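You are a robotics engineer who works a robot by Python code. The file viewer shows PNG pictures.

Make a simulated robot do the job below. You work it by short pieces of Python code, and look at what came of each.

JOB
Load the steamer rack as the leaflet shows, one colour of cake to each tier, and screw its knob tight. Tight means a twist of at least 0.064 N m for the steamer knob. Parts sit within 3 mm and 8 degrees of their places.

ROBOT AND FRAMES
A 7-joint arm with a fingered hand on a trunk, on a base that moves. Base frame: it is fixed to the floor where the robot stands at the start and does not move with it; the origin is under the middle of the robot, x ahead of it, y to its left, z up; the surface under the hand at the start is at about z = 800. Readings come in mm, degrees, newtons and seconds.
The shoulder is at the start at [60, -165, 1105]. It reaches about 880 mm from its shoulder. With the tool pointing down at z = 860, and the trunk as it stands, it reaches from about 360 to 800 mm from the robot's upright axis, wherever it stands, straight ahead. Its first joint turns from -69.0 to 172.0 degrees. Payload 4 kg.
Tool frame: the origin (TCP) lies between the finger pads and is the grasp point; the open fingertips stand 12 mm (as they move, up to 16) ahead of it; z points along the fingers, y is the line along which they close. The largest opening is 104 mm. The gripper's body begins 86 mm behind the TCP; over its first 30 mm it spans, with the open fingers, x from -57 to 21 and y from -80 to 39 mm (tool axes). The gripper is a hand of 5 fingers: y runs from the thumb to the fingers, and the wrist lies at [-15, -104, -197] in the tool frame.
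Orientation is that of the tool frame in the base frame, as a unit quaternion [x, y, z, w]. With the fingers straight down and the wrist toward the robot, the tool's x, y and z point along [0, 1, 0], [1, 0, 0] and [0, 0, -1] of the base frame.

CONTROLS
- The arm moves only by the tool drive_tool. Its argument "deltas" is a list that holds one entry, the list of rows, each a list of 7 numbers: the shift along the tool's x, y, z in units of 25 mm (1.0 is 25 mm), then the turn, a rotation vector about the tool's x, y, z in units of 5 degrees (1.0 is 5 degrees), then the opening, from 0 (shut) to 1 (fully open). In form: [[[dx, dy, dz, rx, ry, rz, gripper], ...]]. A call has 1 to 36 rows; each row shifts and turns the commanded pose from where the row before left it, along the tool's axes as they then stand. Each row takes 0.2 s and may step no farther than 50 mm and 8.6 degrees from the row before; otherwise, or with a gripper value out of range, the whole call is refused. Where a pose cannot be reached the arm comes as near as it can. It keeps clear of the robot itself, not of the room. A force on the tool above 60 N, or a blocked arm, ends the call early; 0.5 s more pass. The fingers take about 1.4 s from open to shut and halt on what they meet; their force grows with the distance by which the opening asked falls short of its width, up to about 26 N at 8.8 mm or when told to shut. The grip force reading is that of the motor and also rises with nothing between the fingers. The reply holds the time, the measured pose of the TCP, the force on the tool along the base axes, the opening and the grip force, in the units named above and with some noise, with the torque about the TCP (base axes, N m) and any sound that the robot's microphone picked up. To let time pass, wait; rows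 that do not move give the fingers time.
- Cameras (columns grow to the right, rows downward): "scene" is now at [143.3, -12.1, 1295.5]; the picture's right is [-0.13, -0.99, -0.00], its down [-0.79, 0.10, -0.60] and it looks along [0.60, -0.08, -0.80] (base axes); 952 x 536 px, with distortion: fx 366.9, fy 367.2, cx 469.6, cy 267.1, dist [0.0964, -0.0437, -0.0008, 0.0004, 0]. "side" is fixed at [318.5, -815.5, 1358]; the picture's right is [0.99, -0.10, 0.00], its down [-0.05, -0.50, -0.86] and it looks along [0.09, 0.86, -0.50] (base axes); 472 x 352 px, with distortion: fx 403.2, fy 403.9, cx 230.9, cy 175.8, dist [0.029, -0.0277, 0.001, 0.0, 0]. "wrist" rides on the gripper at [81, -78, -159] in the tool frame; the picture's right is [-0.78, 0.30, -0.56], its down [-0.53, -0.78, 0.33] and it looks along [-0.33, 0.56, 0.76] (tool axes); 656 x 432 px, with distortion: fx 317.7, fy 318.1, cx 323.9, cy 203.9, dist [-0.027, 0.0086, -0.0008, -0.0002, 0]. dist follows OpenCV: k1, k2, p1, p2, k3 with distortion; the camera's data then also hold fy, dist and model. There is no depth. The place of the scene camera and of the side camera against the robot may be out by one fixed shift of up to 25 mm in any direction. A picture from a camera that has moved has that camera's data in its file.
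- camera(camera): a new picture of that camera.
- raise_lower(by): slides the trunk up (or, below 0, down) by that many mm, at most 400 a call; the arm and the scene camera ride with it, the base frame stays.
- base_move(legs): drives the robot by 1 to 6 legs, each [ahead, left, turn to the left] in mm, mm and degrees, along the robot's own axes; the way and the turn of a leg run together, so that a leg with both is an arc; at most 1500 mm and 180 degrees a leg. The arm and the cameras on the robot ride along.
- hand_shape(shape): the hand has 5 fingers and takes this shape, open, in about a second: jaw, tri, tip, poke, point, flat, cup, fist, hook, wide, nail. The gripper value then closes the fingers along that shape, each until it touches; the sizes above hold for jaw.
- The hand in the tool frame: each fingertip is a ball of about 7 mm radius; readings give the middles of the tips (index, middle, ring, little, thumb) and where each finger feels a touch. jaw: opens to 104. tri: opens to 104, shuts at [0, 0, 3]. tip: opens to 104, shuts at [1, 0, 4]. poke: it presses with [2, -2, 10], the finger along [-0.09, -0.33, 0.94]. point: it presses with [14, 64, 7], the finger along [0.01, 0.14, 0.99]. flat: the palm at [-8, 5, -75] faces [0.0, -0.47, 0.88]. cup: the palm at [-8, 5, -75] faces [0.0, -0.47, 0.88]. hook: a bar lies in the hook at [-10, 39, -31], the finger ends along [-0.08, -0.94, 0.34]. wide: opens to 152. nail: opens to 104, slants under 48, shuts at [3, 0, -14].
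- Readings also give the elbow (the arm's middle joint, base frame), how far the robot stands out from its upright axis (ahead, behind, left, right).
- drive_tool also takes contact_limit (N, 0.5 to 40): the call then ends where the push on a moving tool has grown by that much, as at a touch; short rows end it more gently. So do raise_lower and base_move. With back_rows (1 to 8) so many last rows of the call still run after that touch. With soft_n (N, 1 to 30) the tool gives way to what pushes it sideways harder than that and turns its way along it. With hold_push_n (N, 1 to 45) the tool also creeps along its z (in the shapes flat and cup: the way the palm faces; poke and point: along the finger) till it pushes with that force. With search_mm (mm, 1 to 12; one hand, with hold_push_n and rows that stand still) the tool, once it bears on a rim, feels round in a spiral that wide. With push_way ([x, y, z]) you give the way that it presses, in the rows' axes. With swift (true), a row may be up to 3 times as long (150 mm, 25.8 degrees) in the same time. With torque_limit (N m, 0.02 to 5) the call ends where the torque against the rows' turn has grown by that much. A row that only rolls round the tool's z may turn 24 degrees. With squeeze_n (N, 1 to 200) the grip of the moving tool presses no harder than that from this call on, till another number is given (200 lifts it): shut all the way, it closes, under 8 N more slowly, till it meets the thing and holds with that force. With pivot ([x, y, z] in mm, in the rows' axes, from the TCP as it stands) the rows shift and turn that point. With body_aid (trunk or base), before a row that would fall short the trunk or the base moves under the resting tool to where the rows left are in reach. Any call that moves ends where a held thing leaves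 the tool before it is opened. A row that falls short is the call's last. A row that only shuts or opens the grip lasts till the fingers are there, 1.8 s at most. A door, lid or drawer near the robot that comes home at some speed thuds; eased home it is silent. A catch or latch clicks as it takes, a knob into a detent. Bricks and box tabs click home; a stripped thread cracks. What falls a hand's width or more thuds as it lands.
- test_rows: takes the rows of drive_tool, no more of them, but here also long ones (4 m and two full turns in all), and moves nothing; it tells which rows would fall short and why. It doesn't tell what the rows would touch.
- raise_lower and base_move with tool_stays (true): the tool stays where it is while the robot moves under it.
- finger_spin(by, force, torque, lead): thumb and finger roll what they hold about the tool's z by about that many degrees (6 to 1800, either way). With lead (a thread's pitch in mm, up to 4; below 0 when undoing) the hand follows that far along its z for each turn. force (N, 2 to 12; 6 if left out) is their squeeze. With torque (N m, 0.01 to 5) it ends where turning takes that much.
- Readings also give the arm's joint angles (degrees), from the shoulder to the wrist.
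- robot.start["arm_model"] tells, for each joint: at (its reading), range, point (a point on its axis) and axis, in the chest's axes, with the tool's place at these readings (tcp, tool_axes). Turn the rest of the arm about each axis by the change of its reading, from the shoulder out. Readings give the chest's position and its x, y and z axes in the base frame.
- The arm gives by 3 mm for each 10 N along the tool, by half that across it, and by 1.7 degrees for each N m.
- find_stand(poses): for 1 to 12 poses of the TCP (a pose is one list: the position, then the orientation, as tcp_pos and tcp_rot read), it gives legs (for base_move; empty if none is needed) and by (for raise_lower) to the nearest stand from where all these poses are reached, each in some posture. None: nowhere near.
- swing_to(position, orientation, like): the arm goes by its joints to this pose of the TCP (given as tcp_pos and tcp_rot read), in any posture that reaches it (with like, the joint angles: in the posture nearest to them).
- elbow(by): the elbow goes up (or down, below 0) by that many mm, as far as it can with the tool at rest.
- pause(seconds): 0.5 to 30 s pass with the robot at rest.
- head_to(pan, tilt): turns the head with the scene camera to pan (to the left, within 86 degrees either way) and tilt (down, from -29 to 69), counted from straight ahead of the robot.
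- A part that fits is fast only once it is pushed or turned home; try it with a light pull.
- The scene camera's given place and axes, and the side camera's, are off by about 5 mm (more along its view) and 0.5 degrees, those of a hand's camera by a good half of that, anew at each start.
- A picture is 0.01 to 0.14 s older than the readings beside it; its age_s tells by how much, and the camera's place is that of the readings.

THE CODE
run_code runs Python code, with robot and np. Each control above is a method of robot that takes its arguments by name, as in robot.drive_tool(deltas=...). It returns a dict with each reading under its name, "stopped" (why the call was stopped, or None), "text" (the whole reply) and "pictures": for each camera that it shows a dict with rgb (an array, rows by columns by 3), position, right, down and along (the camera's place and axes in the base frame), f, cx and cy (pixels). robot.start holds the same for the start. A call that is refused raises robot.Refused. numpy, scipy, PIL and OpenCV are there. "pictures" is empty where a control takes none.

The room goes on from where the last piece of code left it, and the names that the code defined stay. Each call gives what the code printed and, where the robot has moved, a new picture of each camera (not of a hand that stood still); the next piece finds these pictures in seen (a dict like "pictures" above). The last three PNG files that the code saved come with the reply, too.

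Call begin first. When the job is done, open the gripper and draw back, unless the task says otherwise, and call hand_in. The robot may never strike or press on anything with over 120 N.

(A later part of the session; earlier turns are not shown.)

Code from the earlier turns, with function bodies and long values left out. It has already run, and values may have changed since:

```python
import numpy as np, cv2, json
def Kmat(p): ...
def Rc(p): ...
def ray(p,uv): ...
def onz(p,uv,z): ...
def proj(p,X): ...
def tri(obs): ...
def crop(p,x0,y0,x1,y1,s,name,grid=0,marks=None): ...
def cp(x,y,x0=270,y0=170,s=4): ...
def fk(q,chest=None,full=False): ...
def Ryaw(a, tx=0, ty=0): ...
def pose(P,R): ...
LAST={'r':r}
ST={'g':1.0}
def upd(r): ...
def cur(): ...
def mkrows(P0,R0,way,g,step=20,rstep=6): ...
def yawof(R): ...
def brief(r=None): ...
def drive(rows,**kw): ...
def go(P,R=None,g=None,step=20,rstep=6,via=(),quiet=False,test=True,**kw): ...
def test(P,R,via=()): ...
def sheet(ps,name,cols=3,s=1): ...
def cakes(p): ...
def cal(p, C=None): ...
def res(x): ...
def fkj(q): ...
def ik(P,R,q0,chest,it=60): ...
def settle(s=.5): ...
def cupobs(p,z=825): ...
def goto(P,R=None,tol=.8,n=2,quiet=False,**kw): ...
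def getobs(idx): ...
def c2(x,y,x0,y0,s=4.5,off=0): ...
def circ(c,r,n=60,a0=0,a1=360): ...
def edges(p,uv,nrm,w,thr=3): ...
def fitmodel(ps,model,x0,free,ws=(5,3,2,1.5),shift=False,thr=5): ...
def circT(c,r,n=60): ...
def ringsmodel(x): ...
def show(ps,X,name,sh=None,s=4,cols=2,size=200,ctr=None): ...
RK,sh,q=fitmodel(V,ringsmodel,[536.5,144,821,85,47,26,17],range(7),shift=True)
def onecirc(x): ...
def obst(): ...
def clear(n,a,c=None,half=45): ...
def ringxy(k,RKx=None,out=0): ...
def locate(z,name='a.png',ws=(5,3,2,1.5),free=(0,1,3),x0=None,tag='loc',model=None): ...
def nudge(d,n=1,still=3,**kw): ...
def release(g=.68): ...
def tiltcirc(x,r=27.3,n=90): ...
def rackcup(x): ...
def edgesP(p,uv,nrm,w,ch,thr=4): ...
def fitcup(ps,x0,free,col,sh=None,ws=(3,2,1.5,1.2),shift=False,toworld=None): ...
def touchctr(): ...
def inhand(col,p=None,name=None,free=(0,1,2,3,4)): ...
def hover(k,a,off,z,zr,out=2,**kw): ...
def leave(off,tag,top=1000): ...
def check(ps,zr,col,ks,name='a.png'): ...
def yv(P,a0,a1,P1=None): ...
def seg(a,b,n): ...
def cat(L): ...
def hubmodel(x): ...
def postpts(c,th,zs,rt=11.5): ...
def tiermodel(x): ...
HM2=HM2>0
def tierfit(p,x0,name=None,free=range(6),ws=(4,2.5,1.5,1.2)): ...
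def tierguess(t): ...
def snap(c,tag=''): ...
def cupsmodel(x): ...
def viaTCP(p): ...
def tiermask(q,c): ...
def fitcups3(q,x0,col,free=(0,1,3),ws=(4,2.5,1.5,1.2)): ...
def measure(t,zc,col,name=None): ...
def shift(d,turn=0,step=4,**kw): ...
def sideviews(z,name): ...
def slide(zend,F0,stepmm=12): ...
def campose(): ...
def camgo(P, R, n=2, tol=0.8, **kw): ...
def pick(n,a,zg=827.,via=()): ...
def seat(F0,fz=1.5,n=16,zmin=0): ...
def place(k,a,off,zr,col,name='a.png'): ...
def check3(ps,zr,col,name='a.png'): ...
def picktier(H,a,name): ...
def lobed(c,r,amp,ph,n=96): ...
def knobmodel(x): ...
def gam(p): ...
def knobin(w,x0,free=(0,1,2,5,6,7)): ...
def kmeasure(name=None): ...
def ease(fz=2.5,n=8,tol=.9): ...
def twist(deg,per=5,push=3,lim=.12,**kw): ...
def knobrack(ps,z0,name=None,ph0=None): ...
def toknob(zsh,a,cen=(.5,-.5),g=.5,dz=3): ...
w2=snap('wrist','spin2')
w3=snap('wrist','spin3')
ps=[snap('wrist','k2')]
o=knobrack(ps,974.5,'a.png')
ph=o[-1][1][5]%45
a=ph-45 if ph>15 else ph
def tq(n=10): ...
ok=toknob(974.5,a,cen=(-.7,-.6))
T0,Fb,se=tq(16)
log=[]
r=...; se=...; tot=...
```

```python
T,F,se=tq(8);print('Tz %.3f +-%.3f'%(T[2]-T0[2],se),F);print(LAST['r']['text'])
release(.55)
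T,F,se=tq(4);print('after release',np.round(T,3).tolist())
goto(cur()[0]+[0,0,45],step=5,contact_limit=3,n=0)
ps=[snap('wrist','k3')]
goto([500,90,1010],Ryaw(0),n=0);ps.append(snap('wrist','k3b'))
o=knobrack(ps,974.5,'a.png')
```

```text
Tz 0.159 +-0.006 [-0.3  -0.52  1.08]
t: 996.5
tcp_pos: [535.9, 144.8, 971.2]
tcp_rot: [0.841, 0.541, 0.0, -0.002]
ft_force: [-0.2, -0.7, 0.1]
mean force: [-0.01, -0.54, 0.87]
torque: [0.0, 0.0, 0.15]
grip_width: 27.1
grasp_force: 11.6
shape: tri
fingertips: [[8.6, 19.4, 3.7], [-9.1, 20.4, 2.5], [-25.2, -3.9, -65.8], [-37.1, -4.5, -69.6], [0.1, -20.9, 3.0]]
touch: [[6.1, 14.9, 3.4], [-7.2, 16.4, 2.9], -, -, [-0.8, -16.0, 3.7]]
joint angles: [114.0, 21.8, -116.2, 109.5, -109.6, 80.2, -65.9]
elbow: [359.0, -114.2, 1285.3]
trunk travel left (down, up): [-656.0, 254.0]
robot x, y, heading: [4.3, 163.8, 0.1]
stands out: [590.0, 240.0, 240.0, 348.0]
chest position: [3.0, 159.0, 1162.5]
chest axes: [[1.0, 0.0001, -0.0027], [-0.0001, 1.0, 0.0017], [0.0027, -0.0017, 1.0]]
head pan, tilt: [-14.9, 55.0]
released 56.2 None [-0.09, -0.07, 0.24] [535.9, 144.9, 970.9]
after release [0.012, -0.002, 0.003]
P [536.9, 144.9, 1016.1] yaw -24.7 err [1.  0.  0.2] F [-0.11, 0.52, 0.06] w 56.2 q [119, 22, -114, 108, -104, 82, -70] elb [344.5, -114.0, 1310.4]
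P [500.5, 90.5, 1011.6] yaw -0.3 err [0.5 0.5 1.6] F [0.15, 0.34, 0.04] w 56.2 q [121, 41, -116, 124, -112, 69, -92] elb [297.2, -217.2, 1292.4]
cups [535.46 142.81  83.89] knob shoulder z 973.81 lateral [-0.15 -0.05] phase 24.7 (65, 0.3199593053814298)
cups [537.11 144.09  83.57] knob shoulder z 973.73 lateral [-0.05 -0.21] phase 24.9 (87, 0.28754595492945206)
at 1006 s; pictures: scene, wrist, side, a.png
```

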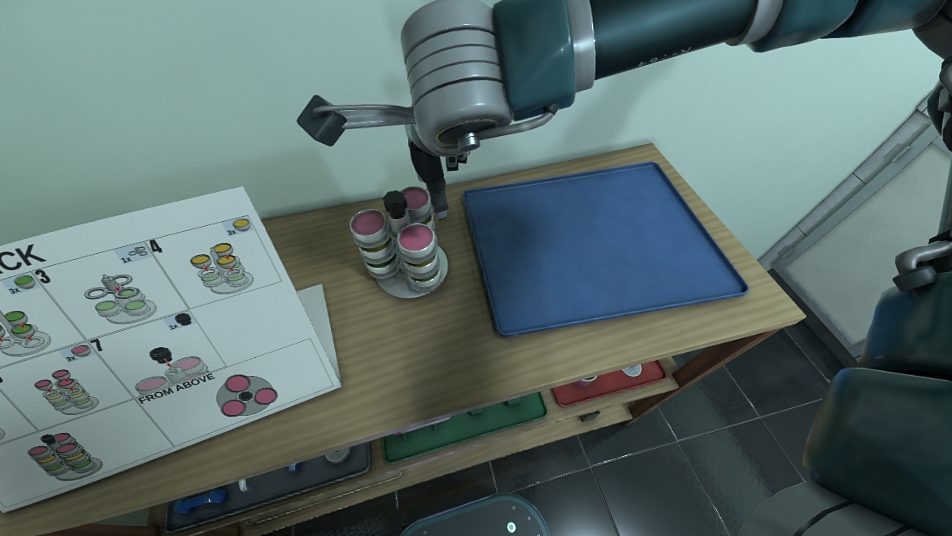

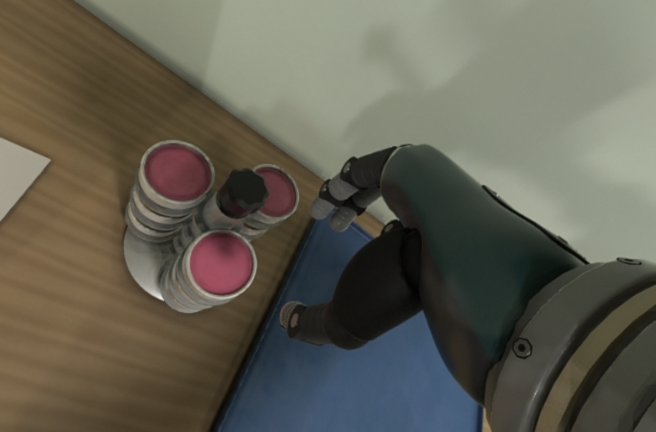

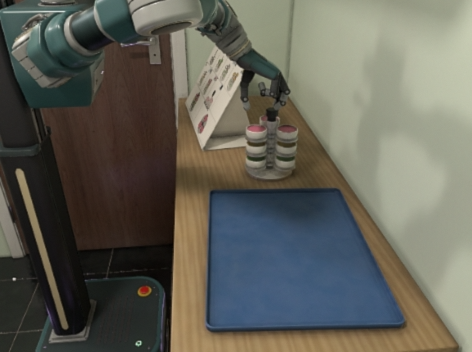

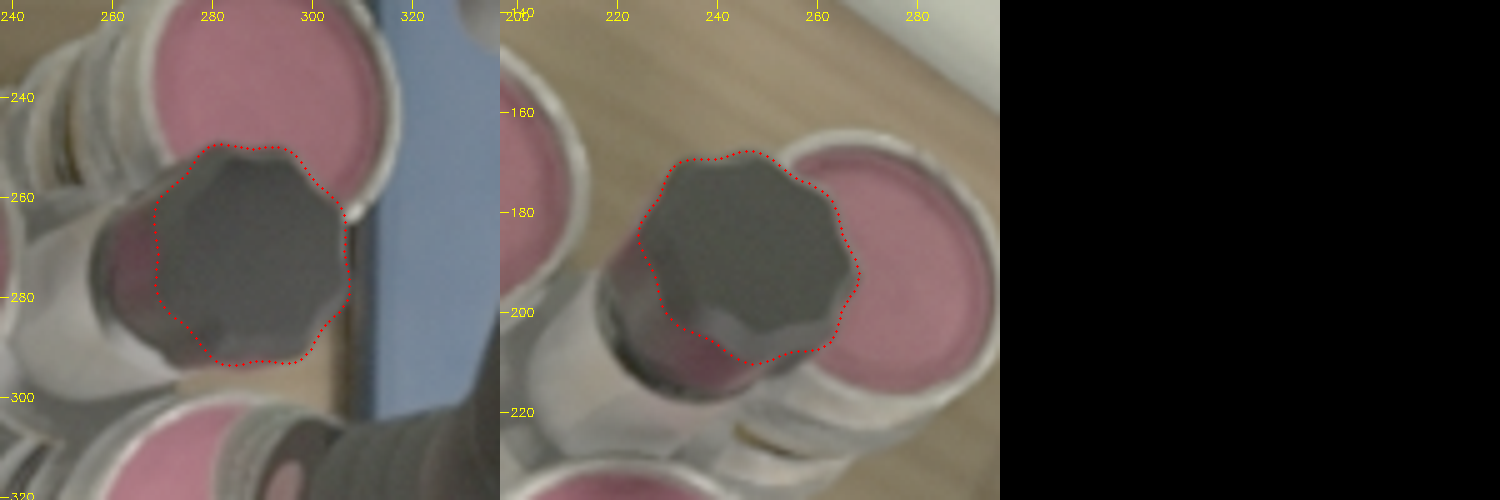

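```python
R=Ryaw(18,tx=-42)
via=[([480,-10,1010],Ryaw(5)),([490,-20,980],R)]
t=test([505,-5,905],R,via=via)
if 'every row' in t['text']:
    goto([505,-5,905],R,via=via,n=0,g=.5)
    w=snap('wrist','sideon');q=cal(w);u=proj(q,[*RK[:2],890]).astype(int);print(u)
    crop(gam(w),u[0]-150,u[1]-160,u[0]+150,u[1]+160,3.4,'a.png',20)
    u=proj(q,[*RK[:2],952]).astype(int);crop(gam(w),u[0]-45,u[1]-45,u[0]+45,u[1]+45,8,'b.png',20)
```

```text
11 every row is in reach
fingertips at the last pose, as now bent (base frame): [[529.0, 12.0, 924.0], [535.0, -5.0, 925.0], [472.0, -42.0, 941.0], [470.0, -54.0, 944.0], [481.0, -13.0, 877.0]]
P [504.9, -4.8, 904.1] yaw 17.9 err [-0.1  0.2 -0.9] F [-0.26, -0.26, 0.37] w 51.3 q [-10, 42, -7, 130, -165, 30, -154] elb [35.8, -232.4, 910.7]
[148 129]
at 1013 s; pictures: scene, wrist, side, a.png, b.png
```

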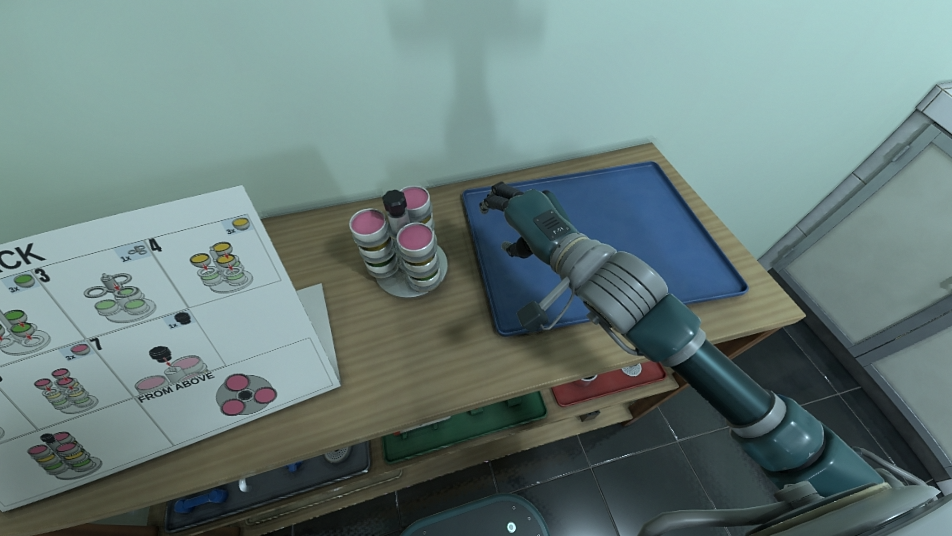

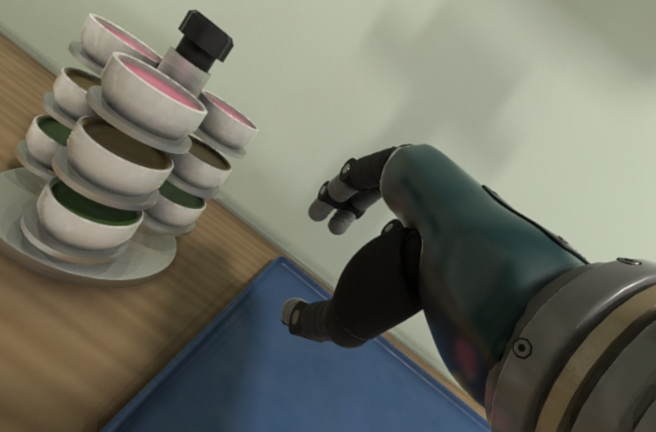

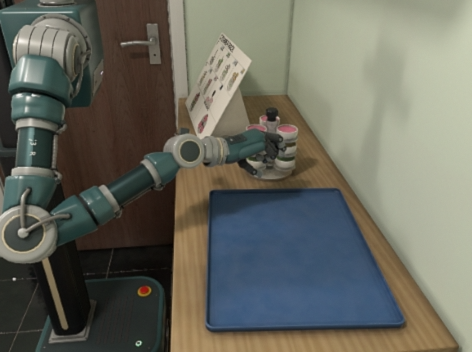

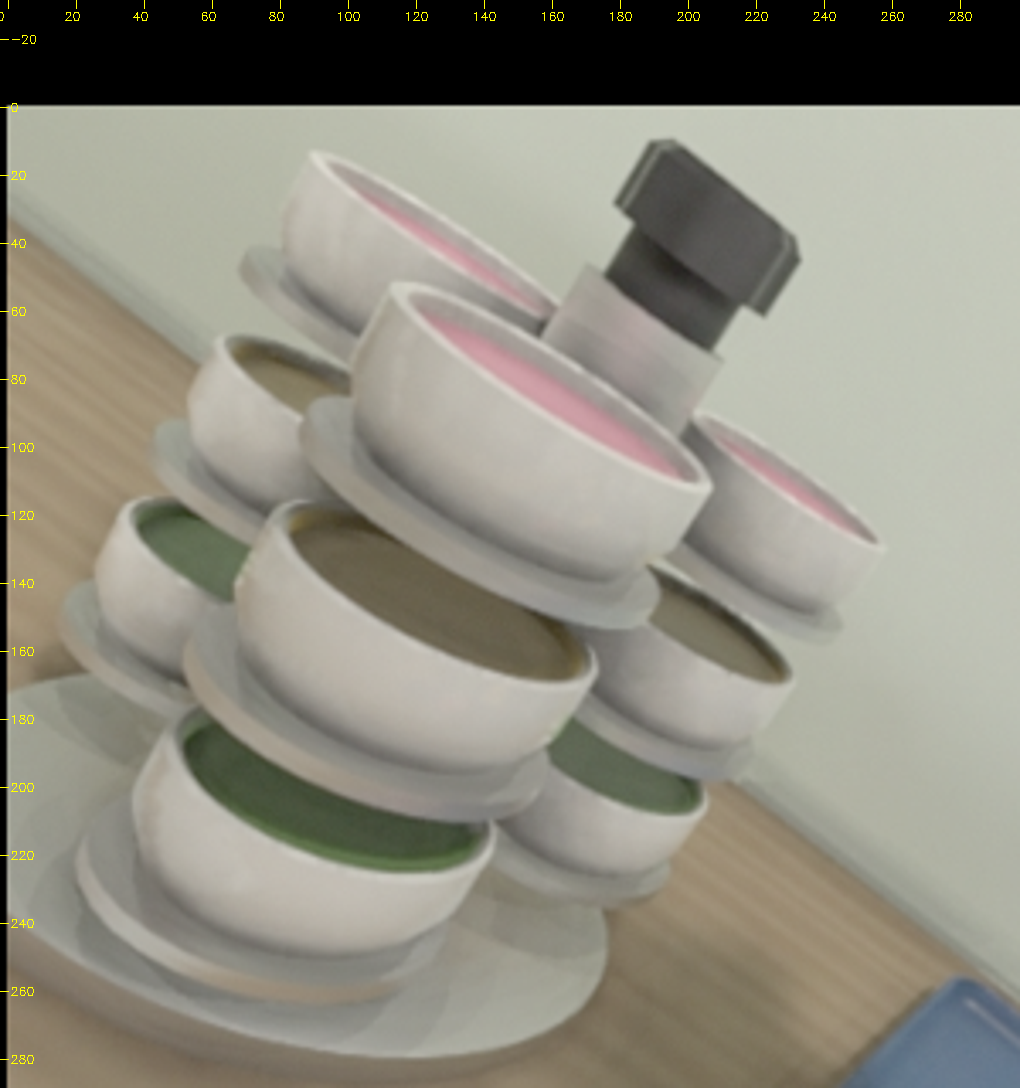

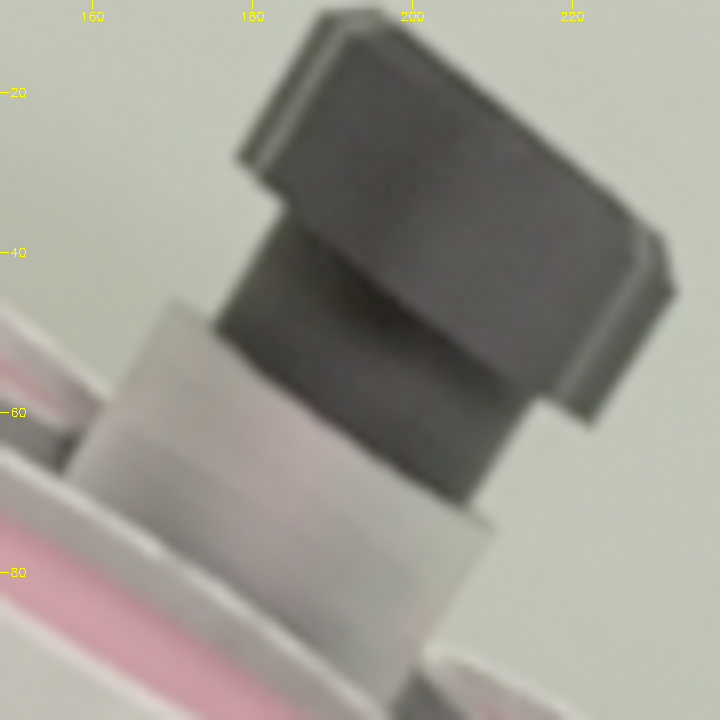

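```python
t=test([480,-140,1030],R)
if 'every row' in t['text']:
    goto([480,-140,1030],R,n=0,g=1.,step=12)
r=settle(2);print(r['grip_width'],r.get('touch'),r['mean force'])
sideviews(890,'a.png')
```

```text
5 every row is in reach
fingertips at the last pose, as now bent (base frame): [[503.0, -123.0, 1049.0], [508.0, -141.0, 1049.0], [447.0, -177.0, 1066.0], [446.0, -189.0, 1070.0], [458.0, -148.0, 1005.0]]
P [478.2, -141.0, 1028.4] yaw 18.0 err [-1.8 -1.  -1.6] F [0.59, 0.1, -0.03] w 99.5 q [-50, 68, 48, 131, -122, 17, -162] elb [-15.2, -323.7, 1079.8]
99.5 None [-0.22, 0.32, -0.28]
at 1020 s; pictures: scene, wrist, side, a.png
```

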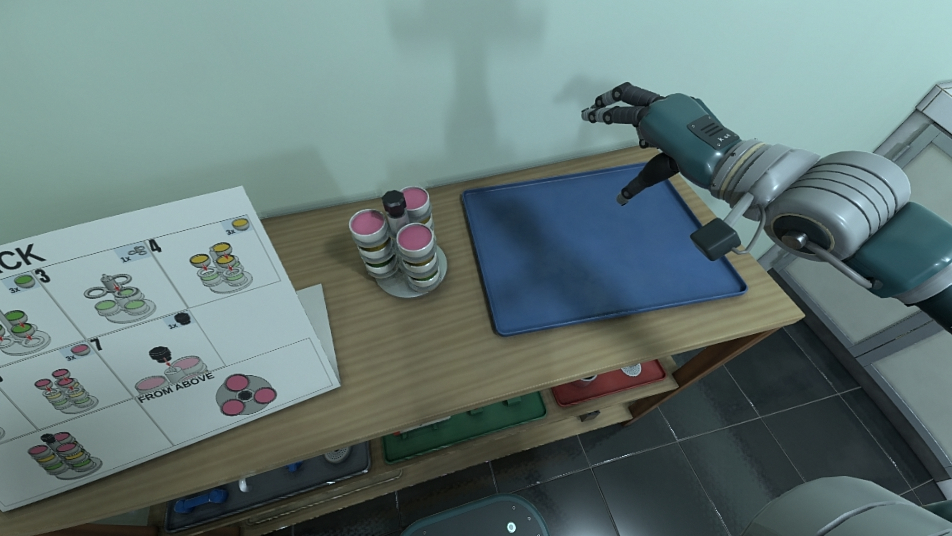

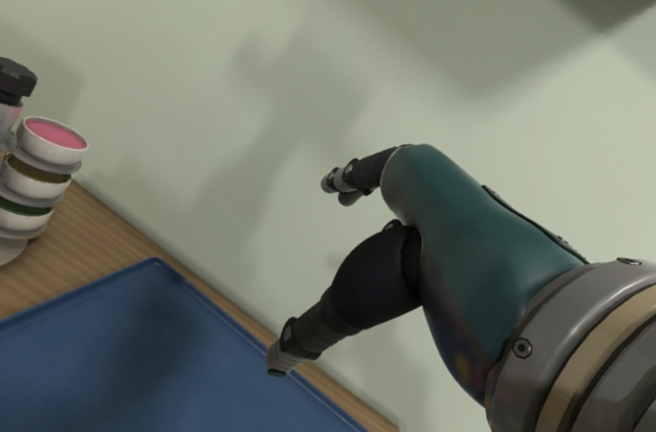

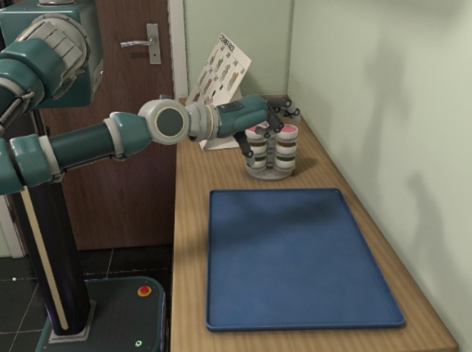

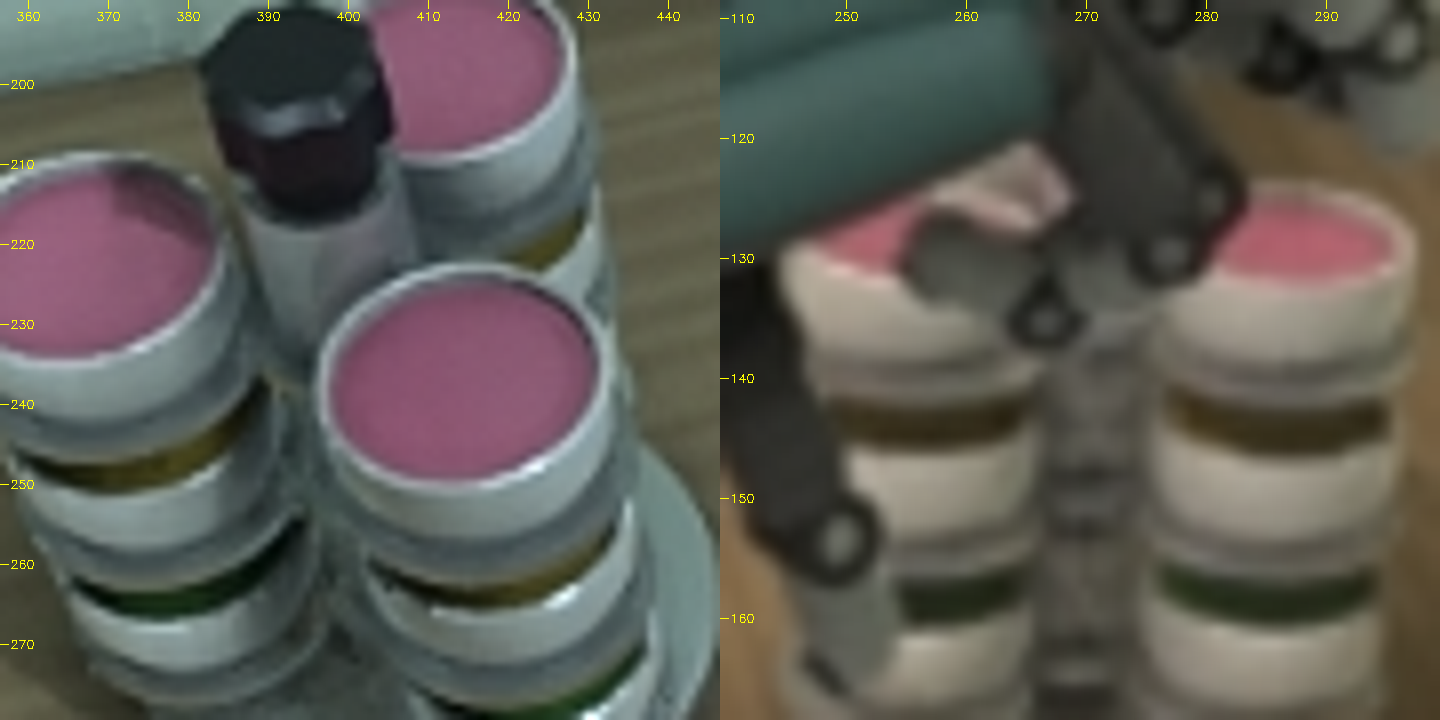

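Request:
hand_in()

```text
Handed in.
```

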